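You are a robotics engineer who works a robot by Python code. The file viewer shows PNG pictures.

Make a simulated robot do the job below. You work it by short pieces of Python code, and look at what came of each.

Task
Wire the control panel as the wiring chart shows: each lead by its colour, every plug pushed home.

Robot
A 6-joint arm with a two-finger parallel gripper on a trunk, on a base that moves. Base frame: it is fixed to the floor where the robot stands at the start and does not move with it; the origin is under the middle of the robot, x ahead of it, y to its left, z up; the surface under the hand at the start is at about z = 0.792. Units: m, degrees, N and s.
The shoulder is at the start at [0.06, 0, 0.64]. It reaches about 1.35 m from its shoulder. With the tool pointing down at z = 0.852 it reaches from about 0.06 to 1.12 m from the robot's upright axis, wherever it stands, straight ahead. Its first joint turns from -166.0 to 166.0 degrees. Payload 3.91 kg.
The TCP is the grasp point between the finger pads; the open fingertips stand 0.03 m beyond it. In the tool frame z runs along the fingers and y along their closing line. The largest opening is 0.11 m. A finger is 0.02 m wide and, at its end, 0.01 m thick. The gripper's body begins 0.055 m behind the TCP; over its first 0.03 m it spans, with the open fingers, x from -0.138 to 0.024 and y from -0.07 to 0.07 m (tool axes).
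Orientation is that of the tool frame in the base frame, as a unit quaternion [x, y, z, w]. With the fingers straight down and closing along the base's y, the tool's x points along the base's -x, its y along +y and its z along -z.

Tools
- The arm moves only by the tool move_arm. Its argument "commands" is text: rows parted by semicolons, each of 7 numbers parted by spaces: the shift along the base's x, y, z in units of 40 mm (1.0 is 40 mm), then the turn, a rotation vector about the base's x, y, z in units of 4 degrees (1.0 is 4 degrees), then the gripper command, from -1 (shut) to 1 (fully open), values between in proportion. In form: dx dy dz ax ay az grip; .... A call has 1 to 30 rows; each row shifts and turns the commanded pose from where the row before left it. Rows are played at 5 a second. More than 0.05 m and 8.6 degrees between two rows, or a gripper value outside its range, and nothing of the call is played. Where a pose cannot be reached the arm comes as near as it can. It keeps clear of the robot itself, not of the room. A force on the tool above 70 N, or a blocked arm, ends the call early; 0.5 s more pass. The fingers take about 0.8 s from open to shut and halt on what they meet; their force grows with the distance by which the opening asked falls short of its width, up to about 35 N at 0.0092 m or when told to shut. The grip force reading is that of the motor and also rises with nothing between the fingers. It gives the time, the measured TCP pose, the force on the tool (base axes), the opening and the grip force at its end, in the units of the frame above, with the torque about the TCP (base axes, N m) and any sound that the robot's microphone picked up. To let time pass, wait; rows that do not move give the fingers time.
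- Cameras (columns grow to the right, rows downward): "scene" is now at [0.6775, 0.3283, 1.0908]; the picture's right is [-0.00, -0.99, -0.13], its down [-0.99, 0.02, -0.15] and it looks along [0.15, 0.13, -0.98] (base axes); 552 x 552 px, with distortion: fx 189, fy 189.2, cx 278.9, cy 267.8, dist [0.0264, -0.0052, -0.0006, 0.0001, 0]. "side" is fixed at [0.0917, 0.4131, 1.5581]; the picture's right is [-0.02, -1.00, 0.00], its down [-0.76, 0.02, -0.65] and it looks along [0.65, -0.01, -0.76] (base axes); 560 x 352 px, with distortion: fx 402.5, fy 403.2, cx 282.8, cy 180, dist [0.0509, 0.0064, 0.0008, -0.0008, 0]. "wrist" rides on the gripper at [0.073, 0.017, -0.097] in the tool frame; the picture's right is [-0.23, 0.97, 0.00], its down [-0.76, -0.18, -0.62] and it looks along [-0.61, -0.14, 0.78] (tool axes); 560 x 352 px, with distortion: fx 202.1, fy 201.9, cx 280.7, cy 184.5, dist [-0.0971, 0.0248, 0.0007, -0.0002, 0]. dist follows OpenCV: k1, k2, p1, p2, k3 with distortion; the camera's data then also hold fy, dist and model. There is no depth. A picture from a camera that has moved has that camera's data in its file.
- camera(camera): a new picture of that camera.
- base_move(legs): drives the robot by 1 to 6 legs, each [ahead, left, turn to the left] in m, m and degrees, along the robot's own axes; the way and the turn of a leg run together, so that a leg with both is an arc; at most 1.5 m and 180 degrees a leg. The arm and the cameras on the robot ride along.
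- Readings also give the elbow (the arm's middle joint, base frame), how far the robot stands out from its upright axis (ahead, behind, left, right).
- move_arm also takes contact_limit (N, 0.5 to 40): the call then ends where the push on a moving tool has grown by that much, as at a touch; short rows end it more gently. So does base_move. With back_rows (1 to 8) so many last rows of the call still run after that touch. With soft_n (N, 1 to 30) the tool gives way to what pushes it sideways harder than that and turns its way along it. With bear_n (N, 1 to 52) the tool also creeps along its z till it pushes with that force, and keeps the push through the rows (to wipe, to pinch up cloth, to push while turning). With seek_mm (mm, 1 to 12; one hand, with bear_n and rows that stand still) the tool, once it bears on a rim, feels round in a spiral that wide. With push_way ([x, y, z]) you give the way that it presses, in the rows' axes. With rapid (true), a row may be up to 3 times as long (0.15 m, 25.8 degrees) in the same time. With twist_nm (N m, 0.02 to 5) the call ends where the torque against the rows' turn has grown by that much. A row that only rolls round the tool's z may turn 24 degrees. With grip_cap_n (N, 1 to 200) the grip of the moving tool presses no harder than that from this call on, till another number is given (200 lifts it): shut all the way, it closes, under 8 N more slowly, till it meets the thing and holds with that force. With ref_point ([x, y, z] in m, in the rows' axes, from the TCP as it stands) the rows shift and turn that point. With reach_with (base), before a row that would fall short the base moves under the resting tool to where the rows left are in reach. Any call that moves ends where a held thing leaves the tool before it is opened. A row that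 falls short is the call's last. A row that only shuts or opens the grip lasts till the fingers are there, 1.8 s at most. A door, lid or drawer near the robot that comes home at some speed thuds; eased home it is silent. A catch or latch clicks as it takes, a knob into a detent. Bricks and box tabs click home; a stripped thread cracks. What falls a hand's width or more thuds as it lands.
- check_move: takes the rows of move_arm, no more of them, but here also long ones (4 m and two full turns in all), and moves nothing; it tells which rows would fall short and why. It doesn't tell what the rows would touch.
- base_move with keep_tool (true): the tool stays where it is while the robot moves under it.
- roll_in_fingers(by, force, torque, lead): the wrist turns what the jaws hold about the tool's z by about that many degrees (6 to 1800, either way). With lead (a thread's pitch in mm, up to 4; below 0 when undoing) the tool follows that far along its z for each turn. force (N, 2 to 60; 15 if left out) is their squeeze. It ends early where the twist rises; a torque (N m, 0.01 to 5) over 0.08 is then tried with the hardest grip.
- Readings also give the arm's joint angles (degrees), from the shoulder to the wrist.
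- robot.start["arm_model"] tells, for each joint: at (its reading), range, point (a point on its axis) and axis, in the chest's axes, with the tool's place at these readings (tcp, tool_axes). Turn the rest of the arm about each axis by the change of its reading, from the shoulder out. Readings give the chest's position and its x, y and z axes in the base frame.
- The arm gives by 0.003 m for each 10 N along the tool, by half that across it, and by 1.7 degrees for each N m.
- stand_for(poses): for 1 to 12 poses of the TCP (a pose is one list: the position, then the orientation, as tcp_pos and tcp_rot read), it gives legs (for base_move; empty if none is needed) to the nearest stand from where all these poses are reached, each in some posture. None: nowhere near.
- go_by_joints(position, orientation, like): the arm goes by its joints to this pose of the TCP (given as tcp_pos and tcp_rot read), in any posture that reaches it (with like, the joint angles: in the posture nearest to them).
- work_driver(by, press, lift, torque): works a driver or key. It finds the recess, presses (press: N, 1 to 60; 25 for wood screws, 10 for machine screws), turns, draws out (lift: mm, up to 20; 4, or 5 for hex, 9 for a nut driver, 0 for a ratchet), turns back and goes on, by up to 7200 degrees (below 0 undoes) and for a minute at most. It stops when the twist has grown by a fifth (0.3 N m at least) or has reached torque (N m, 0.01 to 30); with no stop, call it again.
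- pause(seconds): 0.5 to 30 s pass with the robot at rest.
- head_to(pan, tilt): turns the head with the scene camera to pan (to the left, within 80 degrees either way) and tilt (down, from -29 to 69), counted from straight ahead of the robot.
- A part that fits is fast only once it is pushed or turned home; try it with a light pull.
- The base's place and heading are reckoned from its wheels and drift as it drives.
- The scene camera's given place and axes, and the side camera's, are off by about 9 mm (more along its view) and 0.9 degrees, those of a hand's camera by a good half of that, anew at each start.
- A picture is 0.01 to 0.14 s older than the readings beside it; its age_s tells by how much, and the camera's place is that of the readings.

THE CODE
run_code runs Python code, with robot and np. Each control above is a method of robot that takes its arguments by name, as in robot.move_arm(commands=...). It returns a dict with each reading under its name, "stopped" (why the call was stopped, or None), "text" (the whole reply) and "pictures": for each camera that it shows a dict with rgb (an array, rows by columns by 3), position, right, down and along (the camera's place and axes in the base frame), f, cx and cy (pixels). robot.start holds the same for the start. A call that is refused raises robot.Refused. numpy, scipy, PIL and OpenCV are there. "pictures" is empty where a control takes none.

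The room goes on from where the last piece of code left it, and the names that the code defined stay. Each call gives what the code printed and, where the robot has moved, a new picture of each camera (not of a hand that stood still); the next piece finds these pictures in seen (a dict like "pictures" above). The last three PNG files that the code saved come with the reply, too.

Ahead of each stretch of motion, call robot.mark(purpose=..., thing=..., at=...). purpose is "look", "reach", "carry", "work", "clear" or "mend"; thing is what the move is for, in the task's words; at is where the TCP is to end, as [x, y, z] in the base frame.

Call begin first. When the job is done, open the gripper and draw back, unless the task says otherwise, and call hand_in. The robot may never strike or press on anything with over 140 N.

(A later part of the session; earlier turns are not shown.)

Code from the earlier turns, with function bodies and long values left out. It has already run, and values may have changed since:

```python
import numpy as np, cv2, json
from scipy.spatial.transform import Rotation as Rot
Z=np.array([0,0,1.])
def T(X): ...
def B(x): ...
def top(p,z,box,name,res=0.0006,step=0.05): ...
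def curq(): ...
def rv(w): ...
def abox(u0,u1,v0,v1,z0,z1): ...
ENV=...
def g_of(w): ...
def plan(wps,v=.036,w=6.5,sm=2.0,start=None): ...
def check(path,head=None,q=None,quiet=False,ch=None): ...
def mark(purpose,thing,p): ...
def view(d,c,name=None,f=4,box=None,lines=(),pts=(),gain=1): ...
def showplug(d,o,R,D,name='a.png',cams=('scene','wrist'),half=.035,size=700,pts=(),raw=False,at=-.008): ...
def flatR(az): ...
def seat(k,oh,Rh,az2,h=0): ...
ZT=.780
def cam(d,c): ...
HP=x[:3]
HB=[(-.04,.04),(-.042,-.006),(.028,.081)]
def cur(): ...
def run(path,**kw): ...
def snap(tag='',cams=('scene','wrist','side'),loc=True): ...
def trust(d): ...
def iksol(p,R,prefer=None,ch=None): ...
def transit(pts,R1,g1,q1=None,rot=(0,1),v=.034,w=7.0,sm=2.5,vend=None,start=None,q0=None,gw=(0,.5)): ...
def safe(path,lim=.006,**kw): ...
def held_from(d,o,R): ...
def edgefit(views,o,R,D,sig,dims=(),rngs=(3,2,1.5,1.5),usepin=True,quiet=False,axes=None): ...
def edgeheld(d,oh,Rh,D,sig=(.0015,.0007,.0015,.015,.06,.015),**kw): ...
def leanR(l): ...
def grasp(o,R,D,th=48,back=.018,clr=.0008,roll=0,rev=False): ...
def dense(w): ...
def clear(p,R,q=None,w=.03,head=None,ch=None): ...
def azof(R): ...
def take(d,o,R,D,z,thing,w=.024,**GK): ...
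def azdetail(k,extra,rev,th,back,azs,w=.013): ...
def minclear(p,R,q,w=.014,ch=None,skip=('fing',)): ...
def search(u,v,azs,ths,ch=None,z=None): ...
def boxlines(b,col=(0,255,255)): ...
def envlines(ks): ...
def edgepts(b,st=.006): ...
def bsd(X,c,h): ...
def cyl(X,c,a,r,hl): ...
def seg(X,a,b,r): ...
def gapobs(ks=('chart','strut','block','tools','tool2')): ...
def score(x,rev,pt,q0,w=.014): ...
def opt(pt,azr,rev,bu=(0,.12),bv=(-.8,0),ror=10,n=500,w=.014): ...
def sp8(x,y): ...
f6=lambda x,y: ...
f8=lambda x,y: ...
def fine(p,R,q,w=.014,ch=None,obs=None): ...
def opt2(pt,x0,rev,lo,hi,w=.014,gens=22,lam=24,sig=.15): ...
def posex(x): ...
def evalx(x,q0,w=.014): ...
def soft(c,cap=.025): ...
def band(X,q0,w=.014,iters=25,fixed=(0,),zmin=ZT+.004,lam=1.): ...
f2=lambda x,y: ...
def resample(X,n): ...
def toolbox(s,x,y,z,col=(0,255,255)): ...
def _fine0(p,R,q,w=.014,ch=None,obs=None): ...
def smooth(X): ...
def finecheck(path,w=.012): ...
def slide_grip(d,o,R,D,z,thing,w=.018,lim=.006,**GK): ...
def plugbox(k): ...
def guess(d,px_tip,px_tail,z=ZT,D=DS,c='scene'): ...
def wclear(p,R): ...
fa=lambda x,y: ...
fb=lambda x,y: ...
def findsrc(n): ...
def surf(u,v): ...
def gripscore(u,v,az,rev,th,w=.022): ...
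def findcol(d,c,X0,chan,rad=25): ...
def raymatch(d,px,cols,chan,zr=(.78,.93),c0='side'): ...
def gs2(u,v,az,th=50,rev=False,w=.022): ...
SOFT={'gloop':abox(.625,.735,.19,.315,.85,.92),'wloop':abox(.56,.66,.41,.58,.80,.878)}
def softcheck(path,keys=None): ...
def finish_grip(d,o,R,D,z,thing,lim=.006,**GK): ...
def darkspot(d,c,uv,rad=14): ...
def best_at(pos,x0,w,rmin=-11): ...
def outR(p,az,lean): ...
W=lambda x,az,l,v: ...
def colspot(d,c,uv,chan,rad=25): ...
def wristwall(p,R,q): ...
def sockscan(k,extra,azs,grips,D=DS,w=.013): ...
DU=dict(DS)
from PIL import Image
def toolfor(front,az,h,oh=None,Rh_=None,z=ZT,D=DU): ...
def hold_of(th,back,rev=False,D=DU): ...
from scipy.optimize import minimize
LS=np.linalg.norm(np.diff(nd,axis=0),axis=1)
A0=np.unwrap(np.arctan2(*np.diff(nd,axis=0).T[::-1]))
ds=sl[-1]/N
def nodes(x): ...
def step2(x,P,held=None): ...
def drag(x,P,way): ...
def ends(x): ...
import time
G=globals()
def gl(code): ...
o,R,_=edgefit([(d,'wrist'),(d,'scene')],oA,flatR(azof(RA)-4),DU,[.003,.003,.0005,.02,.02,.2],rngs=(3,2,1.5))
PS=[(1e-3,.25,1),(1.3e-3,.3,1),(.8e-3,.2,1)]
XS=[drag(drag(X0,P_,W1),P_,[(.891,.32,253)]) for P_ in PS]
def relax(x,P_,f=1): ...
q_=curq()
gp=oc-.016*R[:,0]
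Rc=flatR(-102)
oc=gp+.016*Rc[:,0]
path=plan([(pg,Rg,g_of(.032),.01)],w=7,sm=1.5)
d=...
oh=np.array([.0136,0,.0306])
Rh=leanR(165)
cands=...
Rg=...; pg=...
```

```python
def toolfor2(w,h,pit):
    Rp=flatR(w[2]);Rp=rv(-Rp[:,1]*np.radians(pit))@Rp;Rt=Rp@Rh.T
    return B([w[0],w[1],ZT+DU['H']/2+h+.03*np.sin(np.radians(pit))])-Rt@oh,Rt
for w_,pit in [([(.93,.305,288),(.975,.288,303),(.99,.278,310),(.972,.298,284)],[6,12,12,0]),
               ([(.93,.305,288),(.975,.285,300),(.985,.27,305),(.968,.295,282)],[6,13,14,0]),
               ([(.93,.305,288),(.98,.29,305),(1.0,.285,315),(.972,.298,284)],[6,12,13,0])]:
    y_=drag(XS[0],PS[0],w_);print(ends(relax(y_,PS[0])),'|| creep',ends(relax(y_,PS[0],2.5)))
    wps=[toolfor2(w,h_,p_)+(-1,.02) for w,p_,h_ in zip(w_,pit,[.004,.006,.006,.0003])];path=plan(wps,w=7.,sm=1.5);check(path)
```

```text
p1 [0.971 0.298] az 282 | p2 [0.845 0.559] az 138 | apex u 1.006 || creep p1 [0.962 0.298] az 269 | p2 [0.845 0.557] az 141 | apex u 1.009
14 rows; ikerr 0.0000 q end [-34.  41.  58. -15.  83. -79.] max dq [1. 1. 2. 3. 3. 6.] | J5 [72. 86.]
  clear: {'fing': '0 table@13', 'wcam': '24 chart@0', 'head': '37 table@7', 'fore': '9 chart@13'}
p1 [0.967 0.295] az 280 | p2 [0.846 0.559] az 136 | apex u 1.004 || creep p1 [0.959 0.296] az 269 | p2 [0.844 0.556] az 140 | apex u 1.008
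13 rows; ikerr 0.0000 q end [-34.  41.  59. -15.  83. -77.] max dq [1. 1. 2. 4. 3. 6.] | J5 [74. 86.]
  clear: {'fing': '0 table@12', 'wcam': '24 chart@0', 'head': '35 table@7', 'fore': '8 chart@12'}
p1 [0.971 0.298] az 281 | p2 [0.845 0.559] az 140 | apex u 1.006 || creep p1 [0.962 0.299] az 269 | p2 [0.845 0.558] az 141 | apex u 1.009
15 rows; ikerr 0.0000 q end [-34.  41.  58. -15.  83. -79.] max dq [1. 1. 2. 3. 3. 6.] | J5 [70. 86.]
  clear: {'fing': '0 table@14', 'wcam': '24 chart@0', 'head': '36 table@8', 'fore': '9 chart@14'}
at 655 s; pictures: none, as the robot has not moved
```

```python
w_=[(.93,.305,288),(.975,.286,301),(.987,.274,307),(.970,.302,283)];pit=[6,13,15,2]
wps=[toolfor2(w,h_,p_)+(-1,s_) for w,p_,h_,s_ in zip(w_,pit,[.004,.006,.006,.0003],[.02,.02,.02,.012])];path=plan(wps,w=7.,sm=1.5)
if safe(path,.011):
    mark('carry','first grey plug',path[-1][0])
    r=run(path+[path[-1]])
    d=snap('grey laid 2');print(d['t'])
    print(T(d['p']+d['R']@oh),azof(d['R']@Rh))
    box=(.78,1.09,.24,.62)
    top(cam(d,'side'),ZT+.004,box,'t1.png',res=.0006);top(cam(d,'scene'),ZT+.004,box,'t2.png',res=.0006)
```

```text
13 rows; ikerr 0.0000 q end [-35.  41.  58. -17.  84. -77.] max dq [1. 1. 3. 4. 3. 6.] | J5 [74. 86.]
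  clear: {'fing': '1 table@12', 'wcam': '24 chart@0', 'head': '34 table@7', 'fore': '19 chart@12'}
t 658.2 tcpT [0.9656 0.3261 0.8132] F(T) [ 0.8 -0.8  0. ] tq [0.01, -0.01, 0.03] w 0.0167 gf 34.9 stop: None
snap 151 grey laid 2
 t [-0.97 -0.06  1.33 -0.28] n 190 res 0.20
 no rings
 est-cmd (table) mm [0.6 0.9 0.9] deg [-0.17  0.37 -0.19]
[-0.0017  0.0002  0.0011]
[0.9704 0.3028 0.788 ] -77.17774447121
at 658 s; pictures: scene, wrist, side, t1.png, t2.png
```

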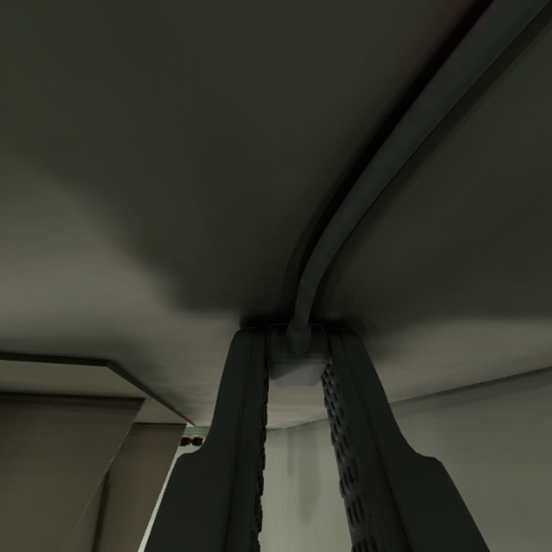

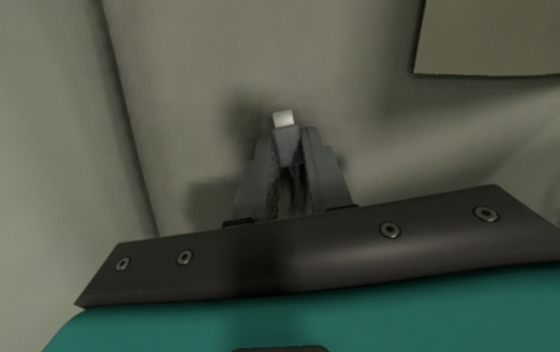

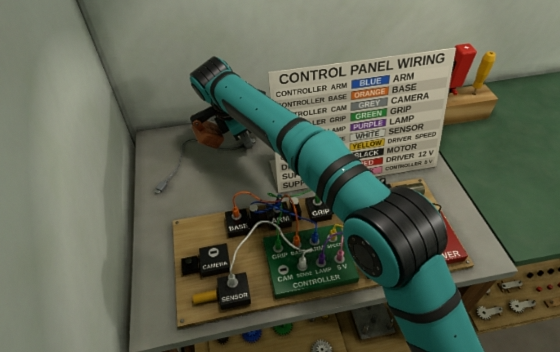

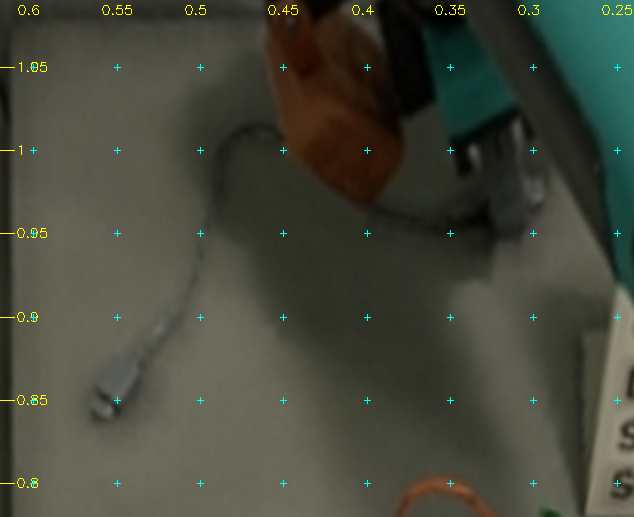

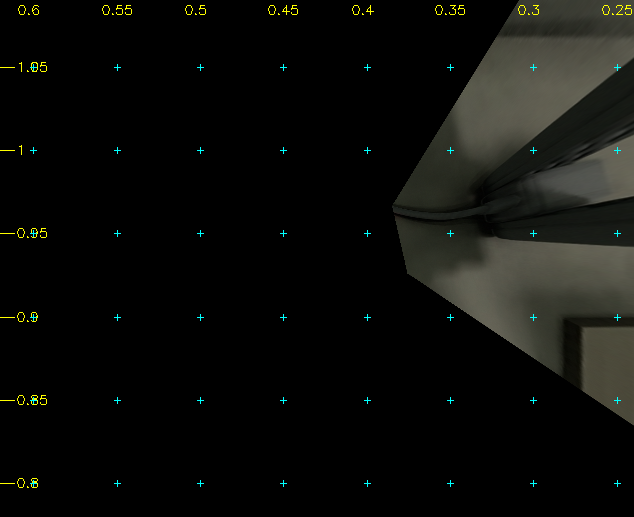

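```python
y_=drag(XS[0],PS[0],w_);n_=nodes(y_);n2=nodes(relax(y_,PS[0],2.5))
L1=[B([a_,b_,ZT+.004]) for a_,b_ in n_];L2=[B([a_,b_,ZT+.004]) for a_,b_ in n2]
view(d,'side','t1.png',7,(140,115,270,205),lines=[(L1,(255,255,0))],gain=1.4)
view(d,'scene','t2.png',2,None,lines=[(L1[:8],(255,255,0))],gain=1.6)
o2,R2=guess(d,(156.5,193),(165,183),D=DU,c='side')
im=view(d,'side','t3.png',20,(148,168,184,200),gain=1.3)
```

```text
at 658 s; pictures: t1.png, t2.png, t3.png
```

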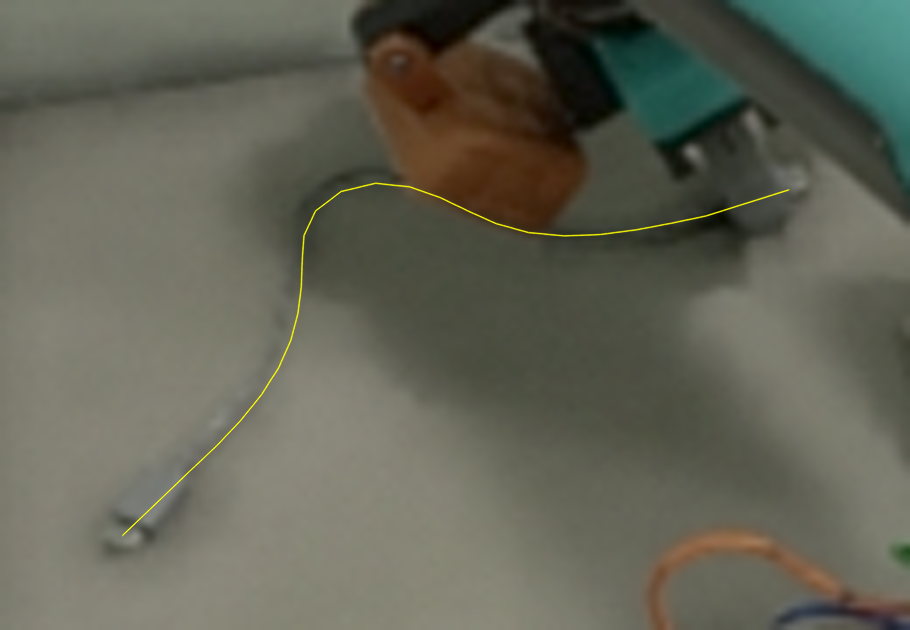

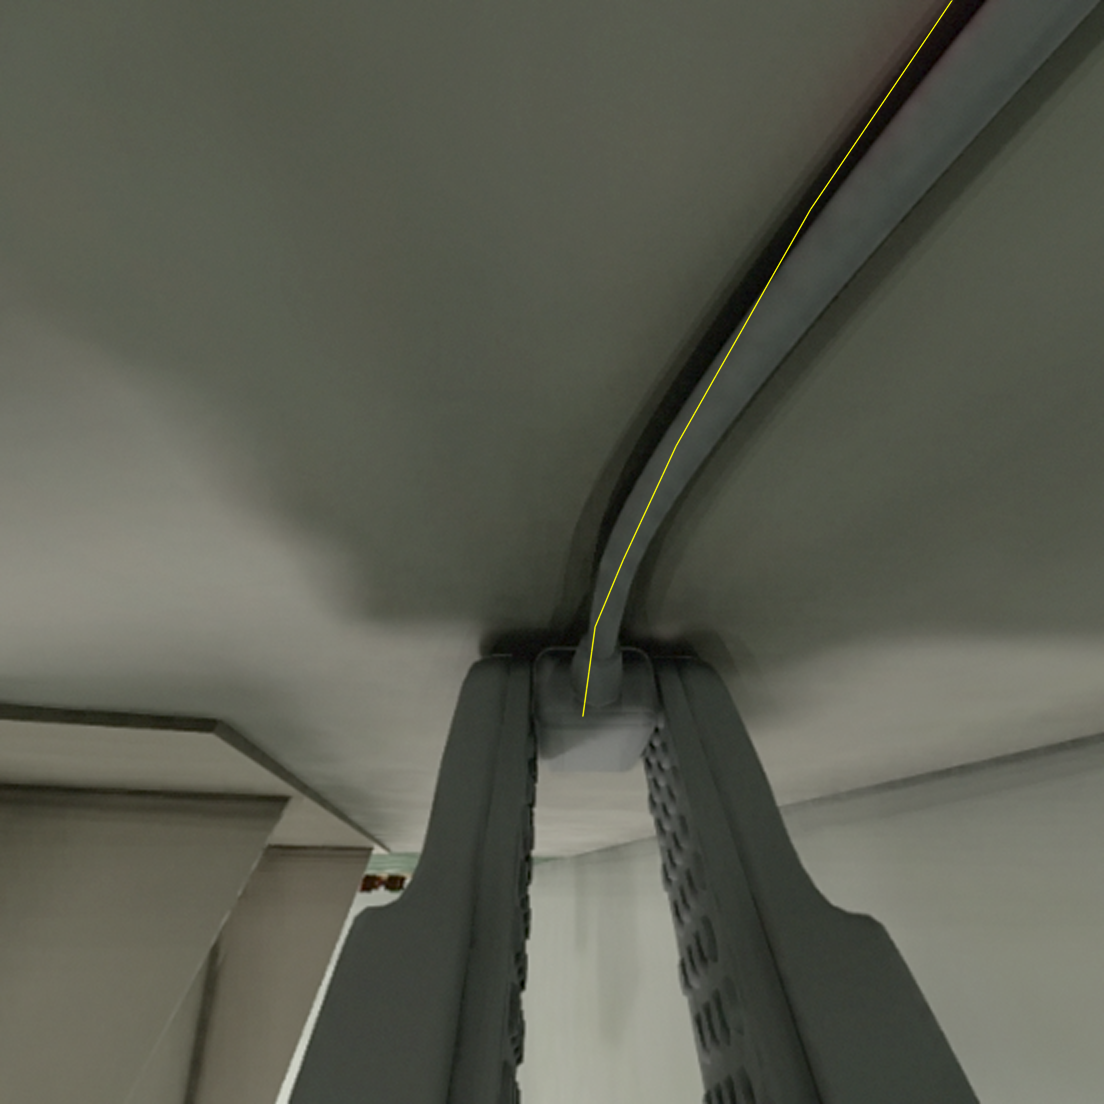

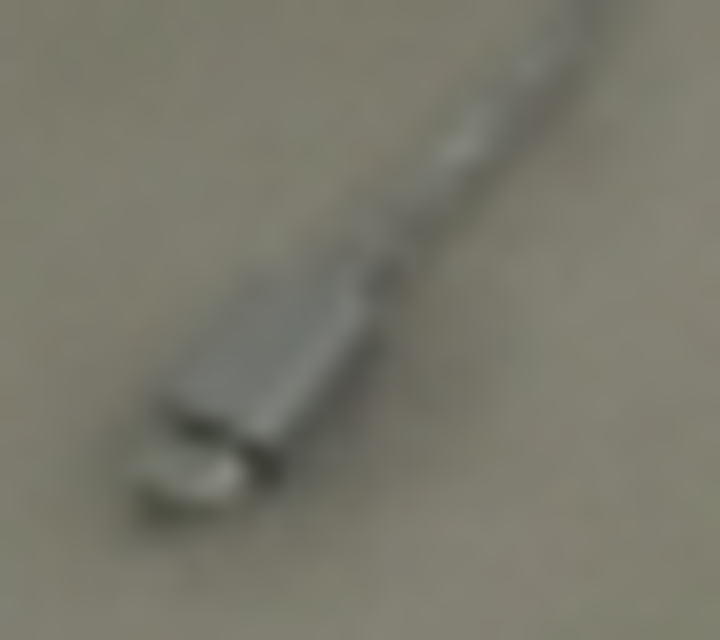

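```python
trust(d);p0,R0=cur();oL=d['p']+d['R']@oh;oL[2]=ZT+DU['H']/2;RL=flatR(azof(d['R']@Rh))
pb=p0-.03*R0[:,2]+B([-.004,.006,.004])
path=plan([(pb,R0,g_of(.032),.02)],sm=1.5)
if safe(path):
    mark('clear','first grey plug',pb)
    r=run([(p0,R0,g_of(.032))]);r=run(path+[path[-1]])
    d=snap('grey released 3');print(d['t'])
    top(cam(d,'wrist'),ZT+.006,(.90,1.03,.24,.40),'t1.png',res=.0002,step=.02)
```

```text
4 rows; ikerr 0.0000 q end [-36.  41.  54. -17.  88. -77.] max dq [0. 0. 1. 0. 1. 0.] | J5 [85. 88.]
  clear: {'fing': '6 table@0', 'head': '49 table@0', 'fore': '21 chart@0'}
t 658.8 tcpT [0.9645 0.3238 0.8123] F(T) [ 0.6 -0.4  0.6] tq [0.05, 0.01, -0.03] w 0.0317 gf 0.2 stop: None
    mean force: [-0.04, -0.01, 0.04]
t 660.1 tcpT [0.9589 0.339  0.8459] F(T) [-0.  -0.2  0.3] tq [-0.02, 0.0, 0.01] w 0.0324 gf 0.1 stop: None
snap 152 grey released 3
 t [-1.97 -0.13  0.9  -0.35] n 190 res 0.26
 no rings
 est-cmd (table) mm [-1.2 -1.2 -0.8] deg [-0.05 -0.17  0.01]
[-0.0027  0.0002  0.0006]
at 660 s; pictures: scene, wrist, side, t1.png
```

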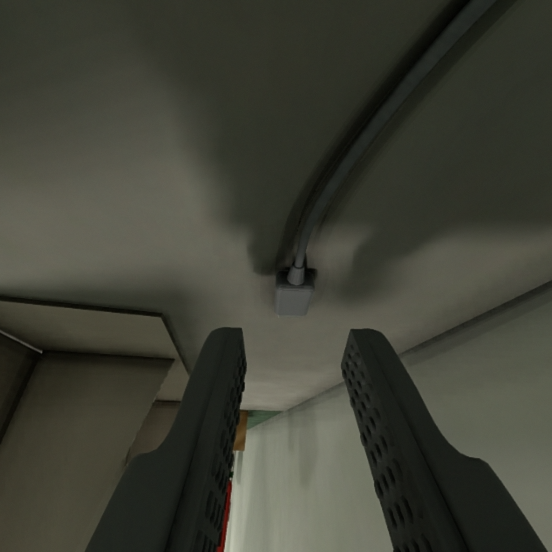

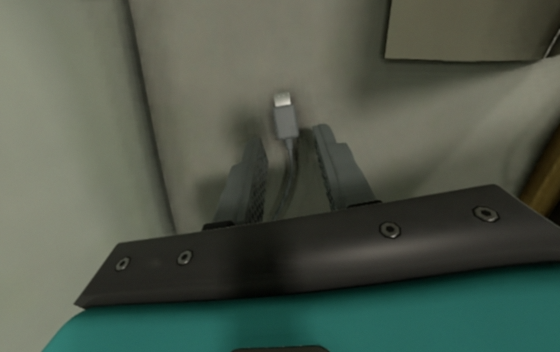

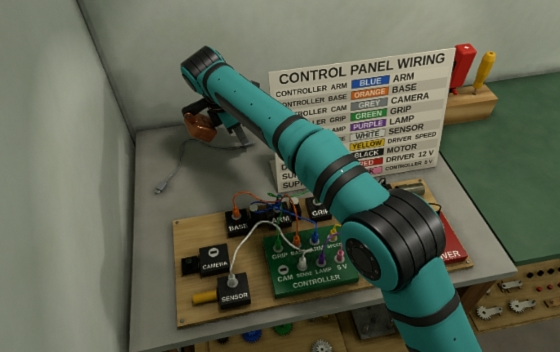

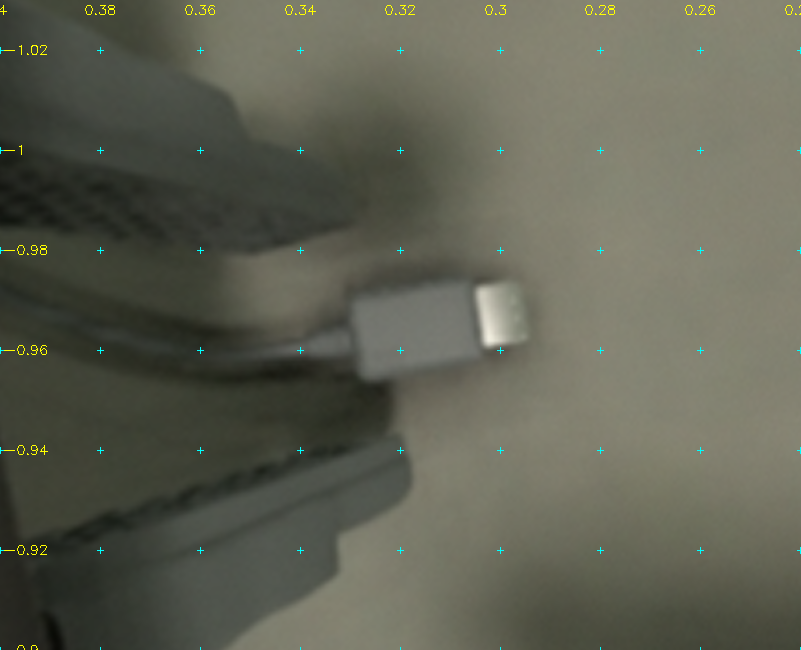

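```python
o,R,_=edgefit([(d,'wrist'),(d,'scene')],B([.9668,.304,ZT+DU['H']/2]),flatR(-82),DU,[.002,.002,.0005,.02,.02,.1],rngs=(3,2,1.5));print(T(o),azof(R))
trust(d);GK=dict(th=48,back=.0205)
Rn=flatR(azof(R)-5);on=o-B([.003,0,0]);pg,Rg=grasp(on,Rn,DU,**GK);ph=pg+.028*Z
for via,rot in [([(.915,.37,.865),(.905,.375,.87),(.93,.355,.86)],(.0,.95)),([(.91,.37,.865),(.90,.375,.87),(.925,.36,.86)],(.05,.92))]:
    path=transit([B(x_) for x_ in via]+[ph],Rg,g_of(.028),rot=rot,v=[.008,.0012,.006,.012],w=7.8);print(safe(path,.012))
```

```text
edge fit: moved mm [-0.5  0.4 -2. ] deg [0.6 0.6 1.9] +- [0.2 0.2 0.2] [0.8 0.5 0.6] {'wrist': 87, 'scene': 92} res 0.30 {}
[0.9672 0.3045 0.7837] -80.11765866379967
30 rows; ikerr 0.0000 q end [-41.  48.  50. -44. 102. 113.] max dq [1. 1. 1. 1. 1. 8.] | J5 [ 88. 103.]
  clear: {'fing': '27 table@29', 'wcam': '48 table@29', 'fore': '38 chart@0'}
True
31 rows; ikerr 0.0000 q end [-41.  48.  50. -44. 102. 113.] max dq [1. 1. 1. 1. 1. 8.] | J5 [ 88. 103.]
  clear: {'fing': '27 table@30', 'wcam': '48 table@30', 'fore': '37 chart@0'}
True
at 660 s; pictures: scene, wrist, side
```

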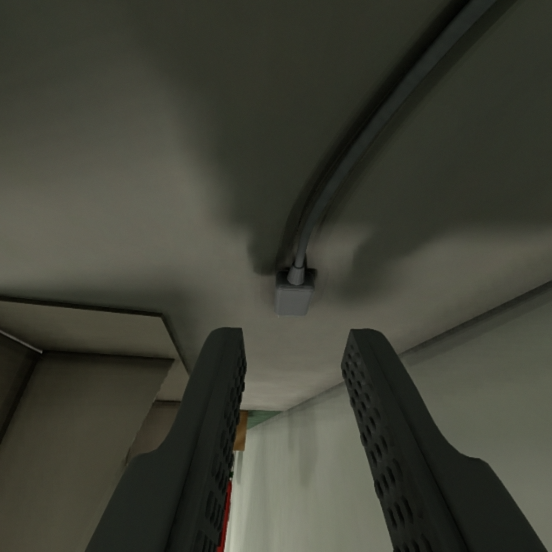

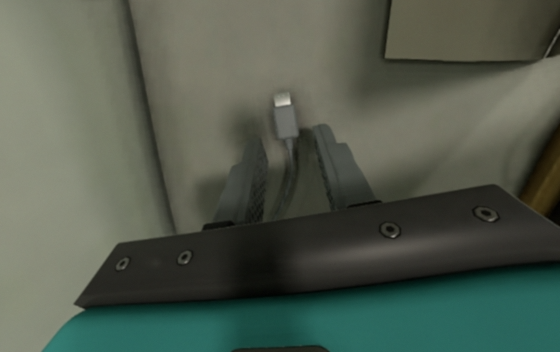

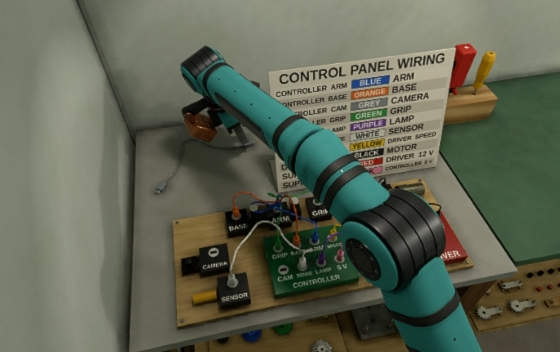

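```python
path=transit([B([.935,.355,.86]),B([.935,.357,.86]),ph],Rg,g_of(.028),rot=(0,.97),v=[.005,.0003,.006],w=7.9)
if safe(path,.015):
    mark('reach','first grey plug',ph)
    r=run(path+[path[-1]])
    d=snap('above grey 1 aslant');print(d['t'])
    top(cam(d,'scene'),ZT+.006,(.90,1.03,.24,.40),'t1.png',res=.0002,step=.02)
```

```text
28 rows; ikerr 0.0000 q end [-41.  48.  50. -44. 102. 113.] max dq [0. 0. 0. 1. 1. 8.] | J5 [ 88. 102.]
  clear: {'fing': '27 table@27', 'wcam': '48 table@27', 'head': '43 wallB@11', 'fore': '37 chart@0'}
t 665.9 tcpT [0.9624 0.341  0.8353] F(T) [-0.2  0.5  0.4] tq [-0.01, 0.02, 0.0] w 0.0283 gf 0.0 stop: None
snap 153 above grey 1 aslant
 t [ 1.   -0.14  0.09 -0.24] n 154 res 0.22
 no rings
 est-cmd (table) mm [0.8 1.1 0.5] deg [-0.23  0.35 -0.07]
[ 0.0002  0.0002 -0.0002]
at 666 s; pictures: scene, wrist, side, t1.png
```

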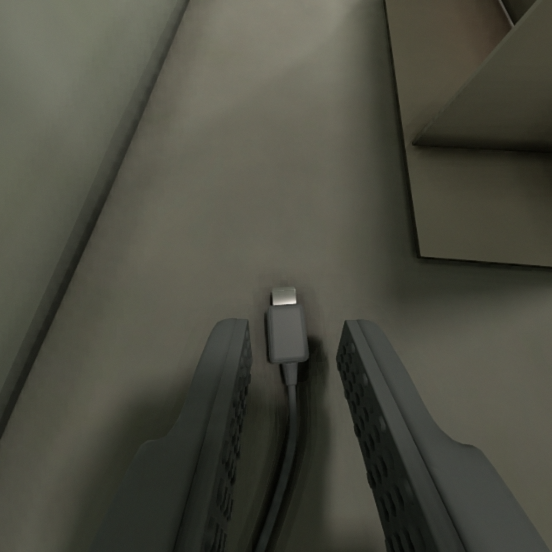

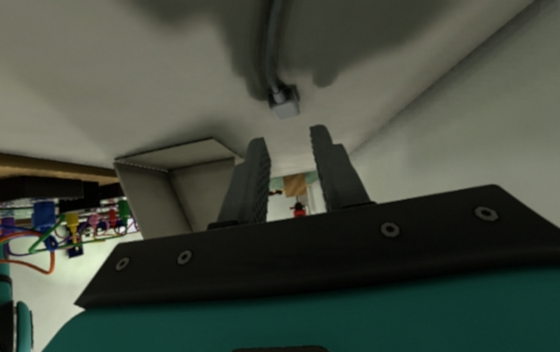

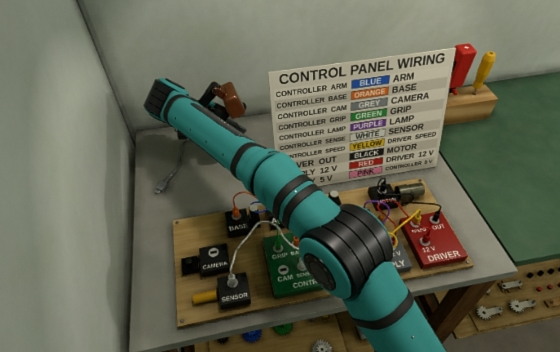

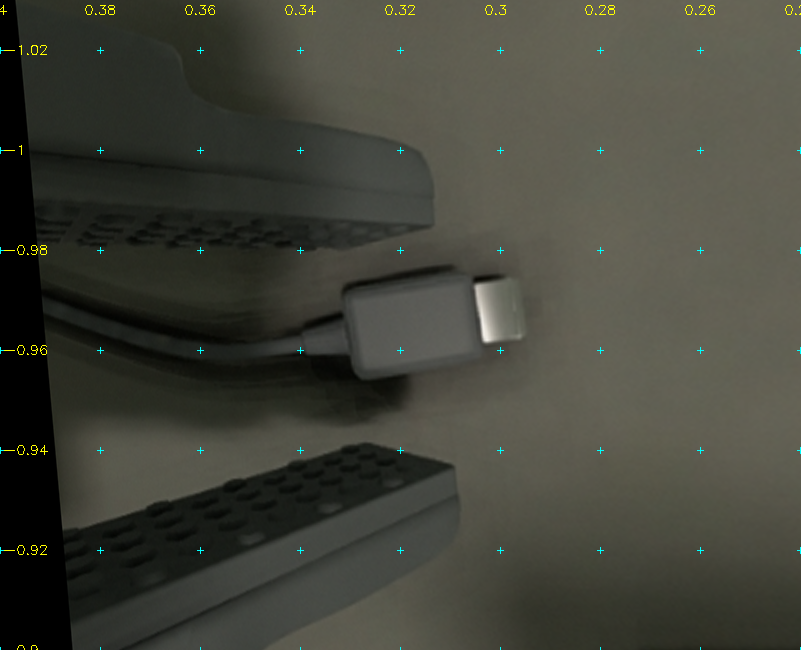

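```python
o,R,D2=edgefit([(d,'wrist'),(d,'scene')],B([.9675,.3045,ZT+DU['H']/2]),flatR(-82),DU,[.002,.002,.0005,.02,.02,.1],dims=('W','L','Lp','H','pw'),rngs=(3,2,1.5,1.5));print(T(o),azof(R))
showplug(d,o,R,D2,size=500,raw=True,half=.028)
```

```text
edge fit: moved mm [-0.7  0.3 -0.8] deg [ 1.3 -0.7  0.5] +- [0.2 0.1 0.3] [1.  0.9 0.4] {'wrist': 55, 'scene': 153} res 0.25 {'W': 19.28, 'L': 25.46, 'Lp': 9.37, 'H': 12.7, 'pw': 12.06}
[0.9677 0.3052 0.7849] -81.55825451876706
at 666 s; pictures: a.png
```

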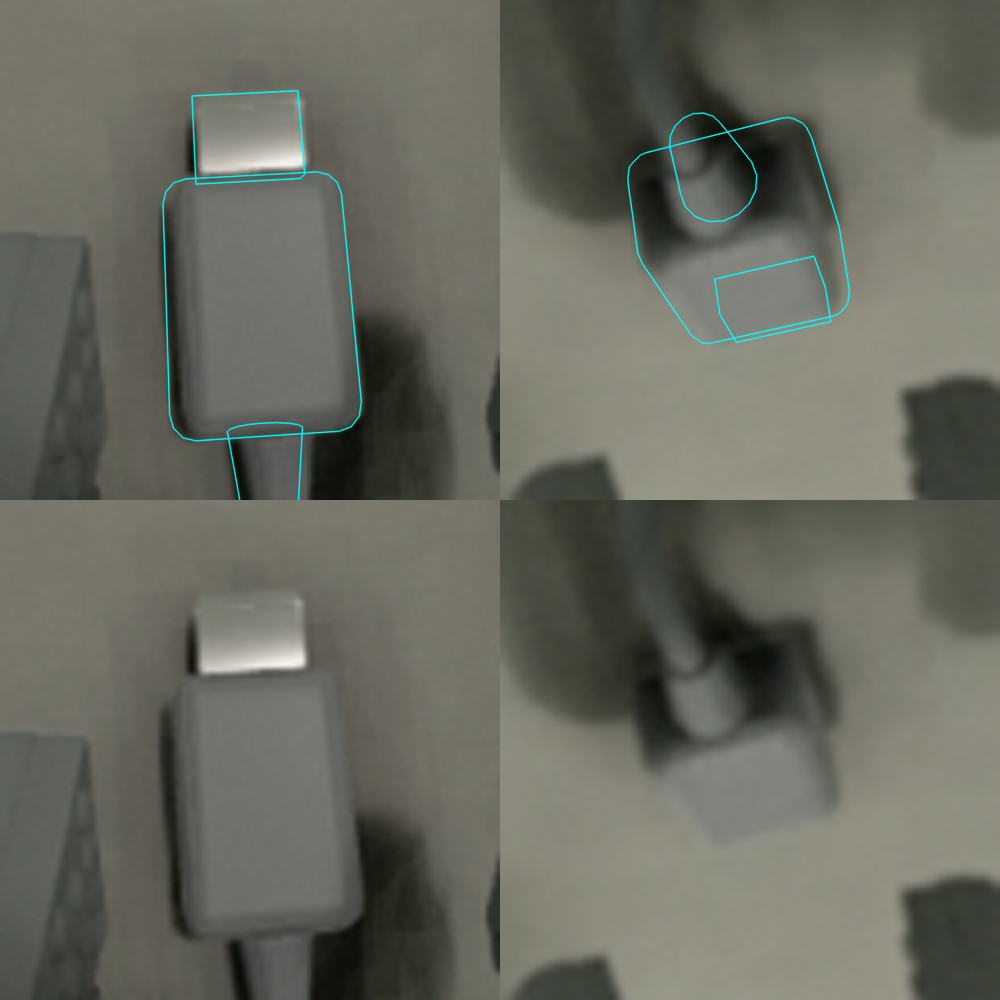

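```python
o=B([.9673,.305,ZT+DU['H']/2]);R=flatR(-81.5);GK=dict(th=49,back=.021)
x=take(d,o,R,DU,ZT,'first grey plug',w=.027,**GK)
if x: d,oh,Rh=x
print(d['t'])
```

```text
4 rows; ikerr 0.0000 q end [-41.  47.  54. -45.  98. 113.] max dq [0. 1. 2. 1. 2. 0.] | J5 [ 98. 101.]
  clear: {'fing': '1 table@3', 'body': '46 table@3', 'wcam': '20 table@3'}
t 667.7 tcpT [0.9621 0.3432 0.8074] F(T) [ 0.2 -0.6  1.4] tq [-0.04, -0.02, 0.02] w 0.0168 gf 34.4 stop: None
    mean force: [-0.1, -0.12, 0.82]
snap 154 first grey plug closed
 t [ 1.31 -0.08  0.26 -0.22] n 193 res 0.27
 no rings
 est-cmd (table) mm [ 0.3  0.9 -0.4] deg [-0.01 -0.36  0.06]
 held [-8.2  0.  43. ] lean 49.1
 edge fit: moved mm [-1.2 -0.1 -0. ] deg [ 0.3  1.7 -0.2] +- [0.  0.1 0.2] [0.5 0.5 0.2] {'scene': 140, 'wrist': 20} res 0.20 {}
 in hand [-7.5 -0.1 42.1] lean 50.7 side -0.2 roll -0.3 tip [-13.2  -0.2  49.1]
[0.0006 0.0002 0.    ]
at 668 s; pictures: scene, wrist, side, a.png
```

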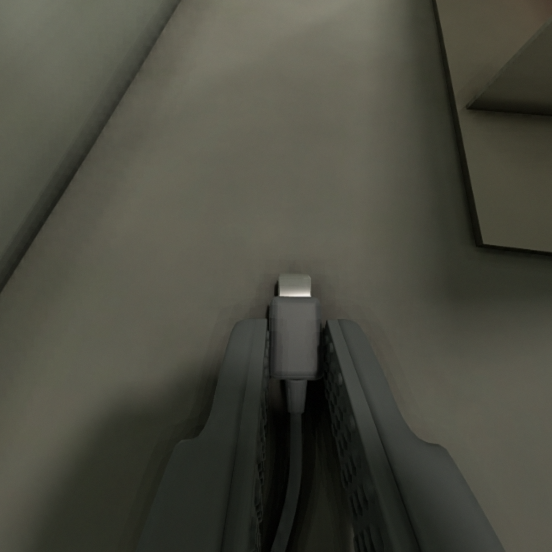

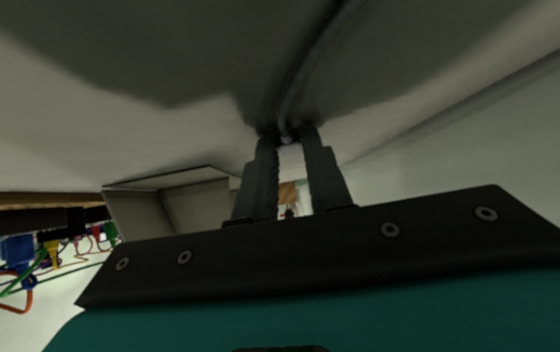

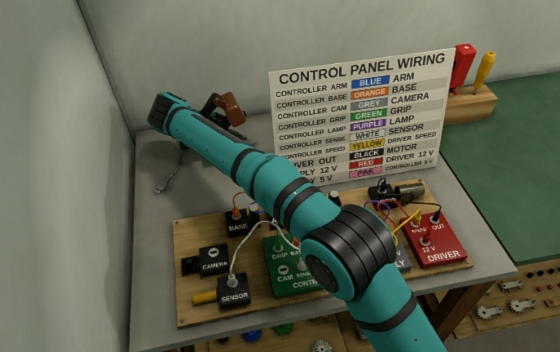

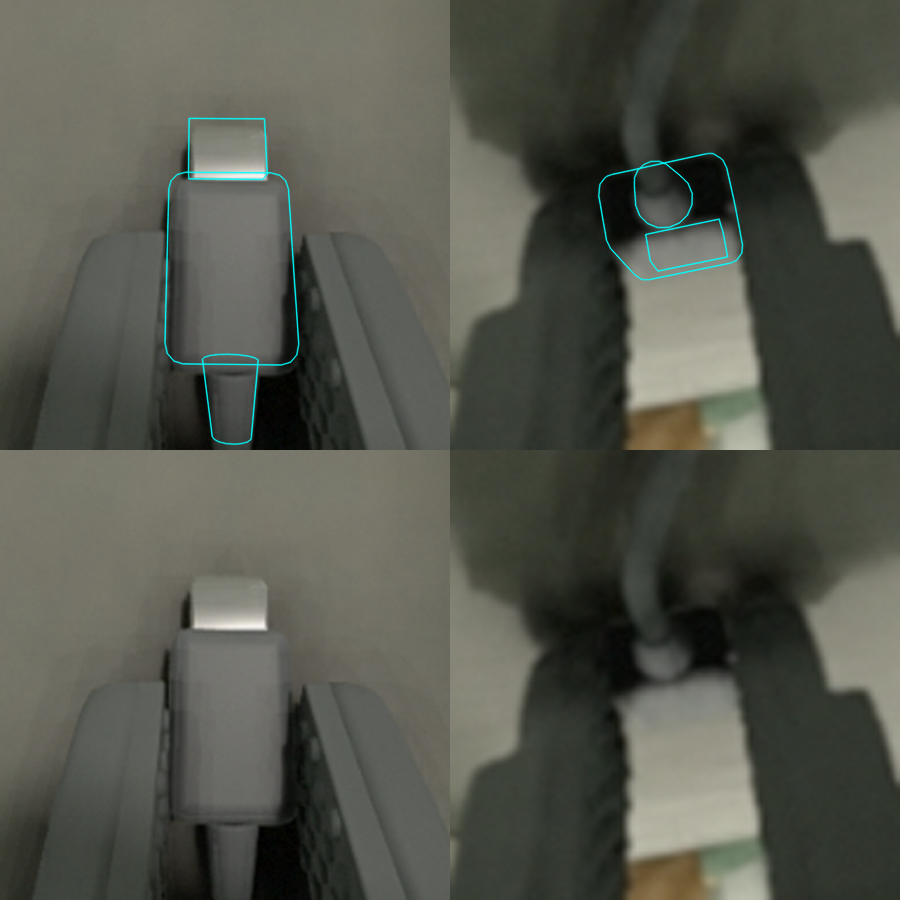

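```python
print({k_:ENV[k_] for k_ in ('board','baseb','cam','cam2','lens','PBASE','sensor','sens2')});print(findsrc('sdf'),findsrc('abox'));print(HP,HB,SOFT if 'SOFT' in G else None)
top(cam(d,'side'),ZT+.004,(.78,1.09,.24,.62),'t1.png',res=.0006);
```

```text
{'board': (array([0.6185, 0.2145, 0.786 ]), array([[1., 0., 0.],
       [0., 1., 0.],
       [0., 0., 1.]]), array([0.1275, 0.3125, 0.006 ])), 'baseb': (array([0.6995, 0.378 , 0.8029]), array([[1., 0., 0.],
       [0., 1., 0.],
       [0., 0., 1.]]), array([0.0295, 0.024 , 0.0109])), 'cam': (array([0.6165, 0.4375, 0.8029]), array([[1., 0., 0.],
       [0., 1., 0.],
       [0., 0., 1.]]), array([0.0295, 0.0285, 0.0109])), 'cam2': (array([0.615, 0.492, 0.804]), array([[1., 0., 0.],
       [0., 1., 0.],
       [0., 0., 1.]]), array([0.017, 0.018, 0.012])), 'lens': (array([0.615, 0.49 , 0.819]), array([[1., 0., 0.],
       [0., 1., 0.],
       [0., 0., 1.]]), array([0.007, 0.007, 0.009])), 'PBASE': (array([0.7105, 0.3801, 0.834 ]), array([[1., 0., 0.],
       [0., 1., 0.],
       [0., 0., 1.]]), array([0.008 , 0.008 , 0.0202])), 'sensor': (array([0.5395, 0.4075, 0.8029]), array([[1., 0., 0.],
       [0., 1., 0.],
       [0., 0., 1.]]), array([0.0295, 0.0285, 0.0109])), 'sens2': (array([0.5365, 0.4685, 0.803 ]), array([[1., 0., 0.],
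       [0., 1., 0.],
       [0., 0., 1.]]), array([0.0095, 0.0285, 0.011 ]))}
(8, 'def sdf(X,b):\n    c,R,h=b;d=np.abs((X-c)@R)-h;return np.linalg.norm(np.maximum(d,0),axis=1)+np.minimum(d.max(1),0)\n') (8, 'def abox(u0,u1,v0,v1,z0,z1): return (np.array([u0+u1,v0+v1,z0+z1])/2,np.eye(3),np.array([u1-u0,v1-v0,z1-z0])/2)\n')
[-0.0846 -0.0005 -0.1316] [(-0.04, 0.04), (-0.042, -0.006), (0.028, 0.081)] {'gloop': (array([0.65  , 0.295 , 0.8825]), array([[1., 0., 0.],
       [0., 1., 0.],
       [0., 0., 1.]]), array([0.11  , 0.105 , 0.0425])), 'wloop': (array([0.6 , 0.34, 0.87]), array([[1., 0., 0.],
       [0., 1., 0.],
       [0., 0., 1.]]), array([0.06, 0.08, 0.03]))}
at 668 s; pictures: t1.png
```

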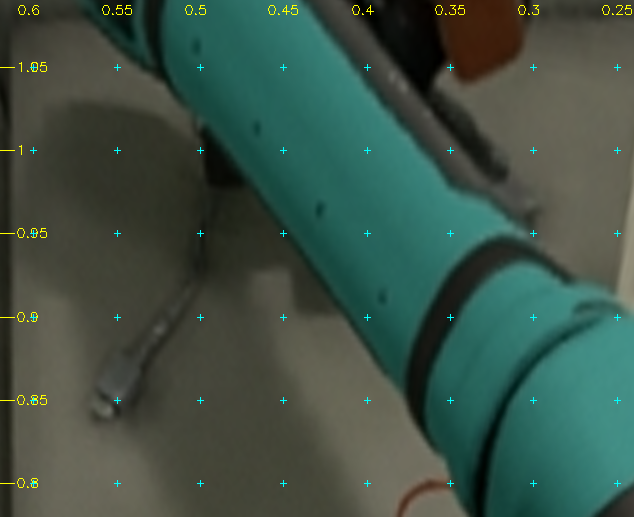

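```python
class Rod3:
    def __init__(s,x2d,EI=1e-3,mp=.25,mu=.8):
        s.L=LS.copy();s.ds=ds;s.EI=EI;s.mu=mu;s.n=len(s.L)
        s.R0=Rot.from_rotvec(np.outer(np.diff(A0),[0,0,1]))
        s.R=Rot.from_rotvec(np.outer(x2d[2:],[0,0,1]));s.p0=np.r_[x2d[:2],ZT+.0057]
        # points: (segment, local offset from the segment's start, radius)
        seg=list(range(2,s.n));off=[[0,0,0]]*len(seg);rad=[.0025]*len(seg);wt=[ds/mu]*len(seg)
        for x_ in (.011,.0335):
            for y_ in (-1,1):
                for z_ in (-1,1):seg.append(s.n-1);off.append([x_,y_*.007,z_*.0037]);rad.append(.002);wt.append(mp/mu/8)
        for y_ in (-1,1):seg.append(s.n-1);off.append([.042,y_*.004,0]);rad.append(.0022);wt.append(0)
        s.seg=np.array(seg);s.off=np.array(off,float);s.rad=np.array(rad);s.wt=np.array(wt);s.Nf=s.wt.copy();s.hand=None;s.nc=s.n-2
        s.boxes=[ENV[k] for k in ('board','baseb','cam','cam2','lens','PBASE','sensor','sens2')]+[abox(1.087,1.3,-1,1,0,2),abox(0,2,.624,1,0,2),abox(0,2,-1,1,.6,ZT)]
        s.C=np.array([b[0] for b in s.boxes]);s.H=np.array([b[2] for b in s.boxes])
    def pts(s,Rm):
        nd=s.p0+np.r_[[[0,0,0]],np.cumsum(s.L[:,None]*Rm[:,:,0],0)];r=np.einsum('nij,nj->ni',Rm[s.seg],s.off);return nd,r,nd[s.seg]+r
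    @staticmethod
    def bx(X,C,H):
        q=X[:,None]-C;dd=np.abs(q)-H;o=np.maximum(dd,0);l=np.linalg.norm(o,axis=2);m=dd.max(2);ins=(dd==m[...,None])*1.
        return l+np.minimum(m,0),np.sign(q)*np.where((l>0)[...,None],o/(l[...,None]+1e-12),ins)
    def step(s,p0,R1,hand=None,it=120):
        s.p0old=s.p0;X0=s.pts(s.R.as_matrix())[2];s.p0=p0;Rm0=s.R.as_matrix();Rm0[0]=R1;Rb=Rot.from_matrix(Rm0);K=s.EI/s.ds;kc=150.
        def f(y,out=False):
            w=np.r_[[[0,0,0]],y.reshape(-1,3)];R=Rot.from_rotvec(w)*Rb;Rm=R.as_matrix();nd,r,X=s.pts(Rm)
            e=(s.R0.inv()*R[:-1].inv()*R[1:]).as_rotvec();E=.5*K*(e**2).sum();tq=K*np.einsum('nij,nj->ni',Rm[1:],e);g=np.zeros((s.n,3));g[1:]+=tq;g[:-1]-=tq
            E+=(s.wt*(X[:,2]-ZT)).sum();Gp=np.zeros_like(X);Gp[:,2]=s.wt
            D_,n_=s.bx(X,s.C,s.H);pe=np.maximum(s.rad[:,None]-D_,0);E+=.5*kc*(pe**2).sum();Fc=kc*(pe[...,None]*n_).sum(1);Gp-=Fc
            if hand is not None:
                hp,hR,HC,HH=hand;D_,n_=s.bx((X-hp)@hR,HC,HH);pe=np.maximum(s.rad[:,None]+.002-D_,0);pe[:1]=0;E+=.5*kc*(pe**2).sum();Fh=kc*(pe[...,None]*n_).sum(1)@hR.T;Gp-=Fh
                if out:s.touch=np.nonzero(pe.max(0)>0)[0]
            if out:s.R=R;s.Nf=.3*s.Nf+.7*np.maximum(Fc[:,2],0);return
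            dn=(X-X0)[:,:2];l=np.sqrt((dn**2).sum(1)+4e-4**2);E+=(s.mu*s.Nf*l).sum();Gp[:,:2]+=(s.mu*s.Nf/l)[:,None]*dn
            dd=X-X0;E+=.5*.25*(dd**2).sum();Gp+=.25*dd
            Gs=np.zeros((s.n,3));np.add.at(Gs,s.seg,Gp);np.add.at(g,s.seg,np.cross(r,Gp));S=np.cumsum(Gs[::-1],0)[::-1];g[:-1]+=np.cross(s.L[:-1,None]*Rm[:-1,:,0],S[1:])
            g=g-.5*np.cross(w,g)+np.cross(w,np.cross(w,g))/6
            return E*1e3,g[1:].ravel()*1e3
        so=minimize(f,np.zeros(3*(s.n-1)),jac=True,method='L-BFGS-B',options=dict(maxiter=it,maxcor=30,ftol=1e-11));f(so.x,True)
    def follow(s,path,oh,Rh,held=True,sub=.008,log=None):
        TB=np.array([T(e) for e in np.eye(3)]).T
        HC=np.array([[0,.0145,-.0125],[0,-.0145,-.0125],[0,0,-.085],[0,0,-.17],[.075,.018,-.108],[-.105,-.024,-.08]]);HH=np.array([[.01,.0055,.0425],[.01,.0055,.0425],[.024,.061,.03],[.04,.04,.06],[.022,.018,.018],[.035,.02,.035]])
        a=path[0]
        for b in path[1:]:
            w=Rot.from_matrix(b[1]@a[1].T).as_rotvec();n=max(1,int(np.ceil(max(np.linalg.norm(b[0]-a[0])/sub,np.linalg.norm(w)/.1))))
            for k in range(1,n+1):
                p=TB@(a[0]+(b[0]-a[0])*k/n);R=TB@rv(w*k/n)@a[1]
                if held:s.step(p+R@oh,R@Rh*[-1,-1,1],(p,R,HC,HH))
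                else:s.step(s.p0,s.R.as_matrix()[0],(p,R,HC,HH))
            a=b
            if log is not None:log.append((s.pts(s.R.as_matrix())[0],s.touch.copy(),s.R.as_matrix()[-1]))
    def rest(s,n=6):
        for _ in range(n):s.step(s.p0,s.R.as_matrix()[0])
    def say(s):
        Rm=s.R.as_matrix();nd=s.pts(Rm)[0];a=Rm[-1][:,0]
        return 'p2 front %s az %.0f pitch %.0f up %.2f | top z %.3f'%(np.round(nd[-1],3),np.degrees(np.arctan2(a[1],a[0])),np.degrees(np.arcsin(a[2])),Rm[-1][2,2],nd[:,2].max())
import copy
oh=np.array([-.0070,0,.0415]);Rh=leanR(49.5);trust(d)
y_=drag(drag(XS[0],PS[0],w_),PS[0],[(.9673,.305,278.5)]);rod0=Rod3(y_);t0=time.time();rod0.rest(4);print(rod0.say(),time.time()-t0)
def carry_path(az2,via,rot,q1=None):
    p0,R0=cur();ps,Rs=seat('CAMERA',oh,Rh,az2);pe=ps+(DU['Lp']+.014)*Z
    pts=[p0+.03*Z]+[B(x) for x in via]+[pe+.015*Z,pe]
    return transit(pts,Rs,-1,rot=rot,v=[.018]+[.028]*len(via)+[.024,.014],q1=q1),ps,Rs
def trial(az2,via,rot,name=None,rod=None):
    path,ps,Rs=carry_path(az2,via,rot);check(path);rod=copy.deepcopy(rod or rod0);log=[]
    rod.follow([cur()+(-1,)]+path+[(ps,Rs,-1)],oh,Rh,log=log);print(' seated:',rod.say(),'touch',[(i,list(l[1])) for i,l in enumerate(log) if len(l[1])][-4:])
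    pb=ps-.03*Rs[:,2]+.025*Z;rod.follow([(ps,Rs),(pb,Rs),(pb+.05*Z,Rs)],oh,Rh,held=False,log=log);rod.rest();print(' left:  ',rod.say());log.append((rod.pts(rod.R.as_matrix())[0],[],0))
    if name:
        im=np.full((620,1300,3),255,'u1');f1=lambda X:np.c_[(.65-X[:,1])*1500,(1.09-X[:,0])*1100].astype('i4');f2=lambda X:np.c_[620+(X[:,0]-.52)*1150,(1.1-X[:,2])*1500].astype('i4')
        f1=lambda X:np.c_[(.65-X[:,1])*1100,(1.09-X[:,0])*1100].astype('i4')
        for c_,_,h_ in rod.boxes[:8]:
            for ff in(f1,f2):a_,b_=ff(np.array([c_-h_,c_+h_]));cv2.rectangle(im,tuple(map(int,a_)),tuple(map(int,b_)),(120,120,120),1)
        for i,l in enumerate(log):
            if i%2 and i<len(log)-1:continue
            t_=i/len(log);col=(int(255*t_),0,int(255*(1-t_))) if i<len(log)-1 else (0,160,0)
            for ff in(f1,f2):cv2.polylines(im,[ff(l[0])],False,col,1 if i<len(log)-1 else 2,cv2.LINE_AA);cv2.line(im,tuple(map(int,ff(l[0])[-2])),tuple(map(int,ff(l[0])[-1])),col,3)
        Image.fromarray(im).save(name)
    return rod
t0=time.time();trial(0,[(.90,.40,.89),(.76,.46,.93)],(.12,.85),'s1.png');print(time.time()-t0)
```

```text
p2 front [0.845 0.558 0.785] az 140 pitch 2 up 1.00 | top z 0.786 0.2997100353240967
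26 rows; ikerr 0.0161 q end [-43.  27.  80.  21. 108.  32.] max dq [0. 2. 4. 4. 3. 6.] | J5 [ 98. 115.]
  clear: {'fing': '3 table@0', 'body': '45 PBASE@25', 'wrist': '45 wallL@8', 'wcam': '22 table@0', 'head': '21 PBASE@24'}
 seated: p2 front [0.736 0.541 0.788] az 11 pitch -17 up 0.48 | top z 0.879 touch []
 left:   p2 front [0.728 0.547 0.784] az -7 pitch -20 up -0.94 | top z 0.873
13.365237474441528
at 668 s; pictures: s1.png
```

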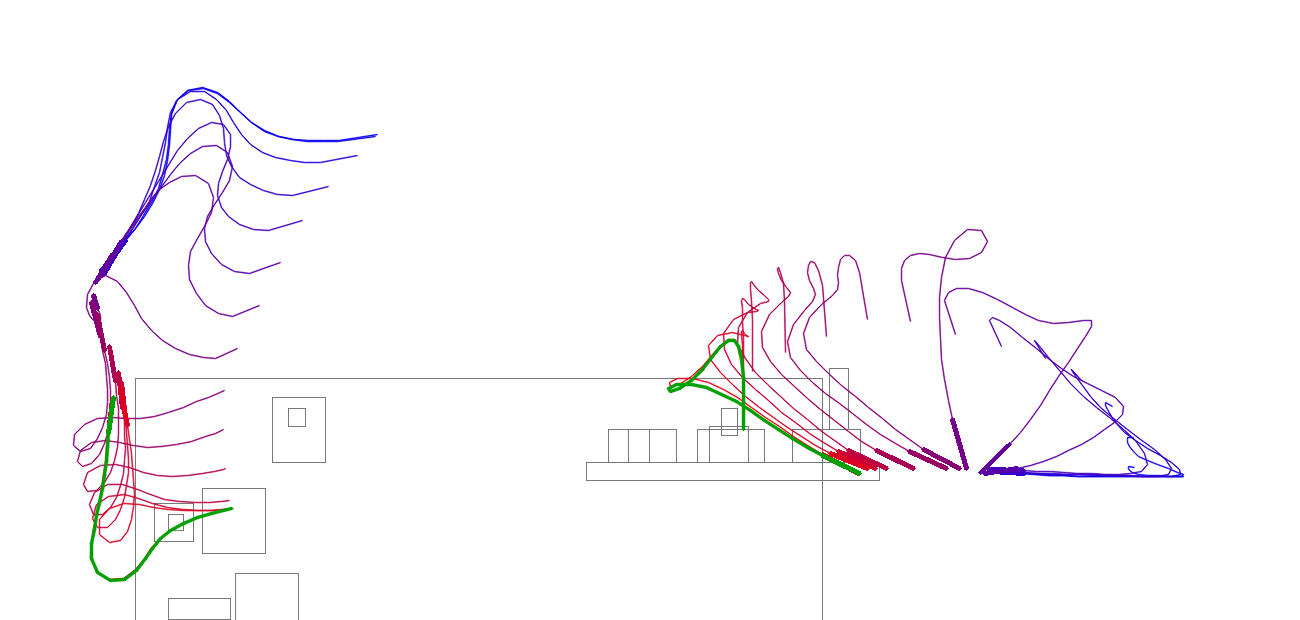

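```python
t0=time.time()
print('A');trial(0,[(.88,.37,.87),(.78,.45,.895)],(.15,.97),'s1.png')
print('B');trial(180,[(.88,.38,.88),(.76,.45,.92)],(.1,.9),'s2.png')
rodh=Rod3(y_,mu=.5);rodh.rest(3)
print('C');trial(0,[(.88,.37,.87),(.78,.45,.895)],(.15,.97),'s3.png',rodh)
print(time.time()-t0)
```

```text
A
24 rows; ikerr 0.0000 q end [-43.  27.  80.  21. 108.  32.] max dq [0. 2. 3. 4. 2. 5.] | J5 [ 98. 112.]
  clear: {'fing': '3 table@0', 'body': '45 PBASE@23', 'wrist': '43 wallL@12', 'wcam': '22 table@0', 'head': '21 PBASE@22'}
 seated: p2 front [0.849 0.589 0.787] az 22 pitch -3 up -0.88 | top z 0.870 touch []
 left:   p2 front [0.845 0.584 0.786] az 18 pitch -4 up -0.96 | top z 0.870
B
47 rows; ikerr 0.0000 q end [ -59.    5.  111.  -44.   43. -105.] max dq [1. 2. 2. 0. 2. 6.] | J5 [43. 99.]
  clear: {'fing': '2 table@0', 'body': '45 PSENSOR@46', 'wrist': '37 wallL@25', 'wcam': '21 table@0', 'head': '16 PSENSOR@39', 'neck': '31 wallL@26'}
 seated: p2 front [0.693 0.469 0.798] az 15 pitch -16 up -0.91 | top z 0.878 touch [(44, [np.int64(0)]), (45, [np.int64(0)]), (46, [np.int64(0)]), (47, [np.int64(0)])]
 left:   p2 front [0.688 0.471 0.8  ] az 1 pitch -4 up -0.54 | top z 0.880
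C
24 rows; ikerr 0.0000 q end [-43.  27.  80.  21. 108.  32.] max dq [0. 2. 3. 4. 2. 5.] | J5 [ 98. 112.]
  clear: {'fing': '3 table@0', 'body': '45 PBASE@23', 'wrist': '43 wallL@12', 'wcam': '22 table@0', 'head': '21 PBASE@22'}
 seated: p2 front [0.851 0.592 0.788] az 28 pitch 1 up -0.23 | top z 0.867 touch [(21, [np.int64(0)])]
 left:   p2 front [0.85  0.58  0.787] az 19 pitch 2 up -0.92 | top z 0.866
32.94866871833801
at 668 s; pictures: s1.png, s2.png, s3.png
```

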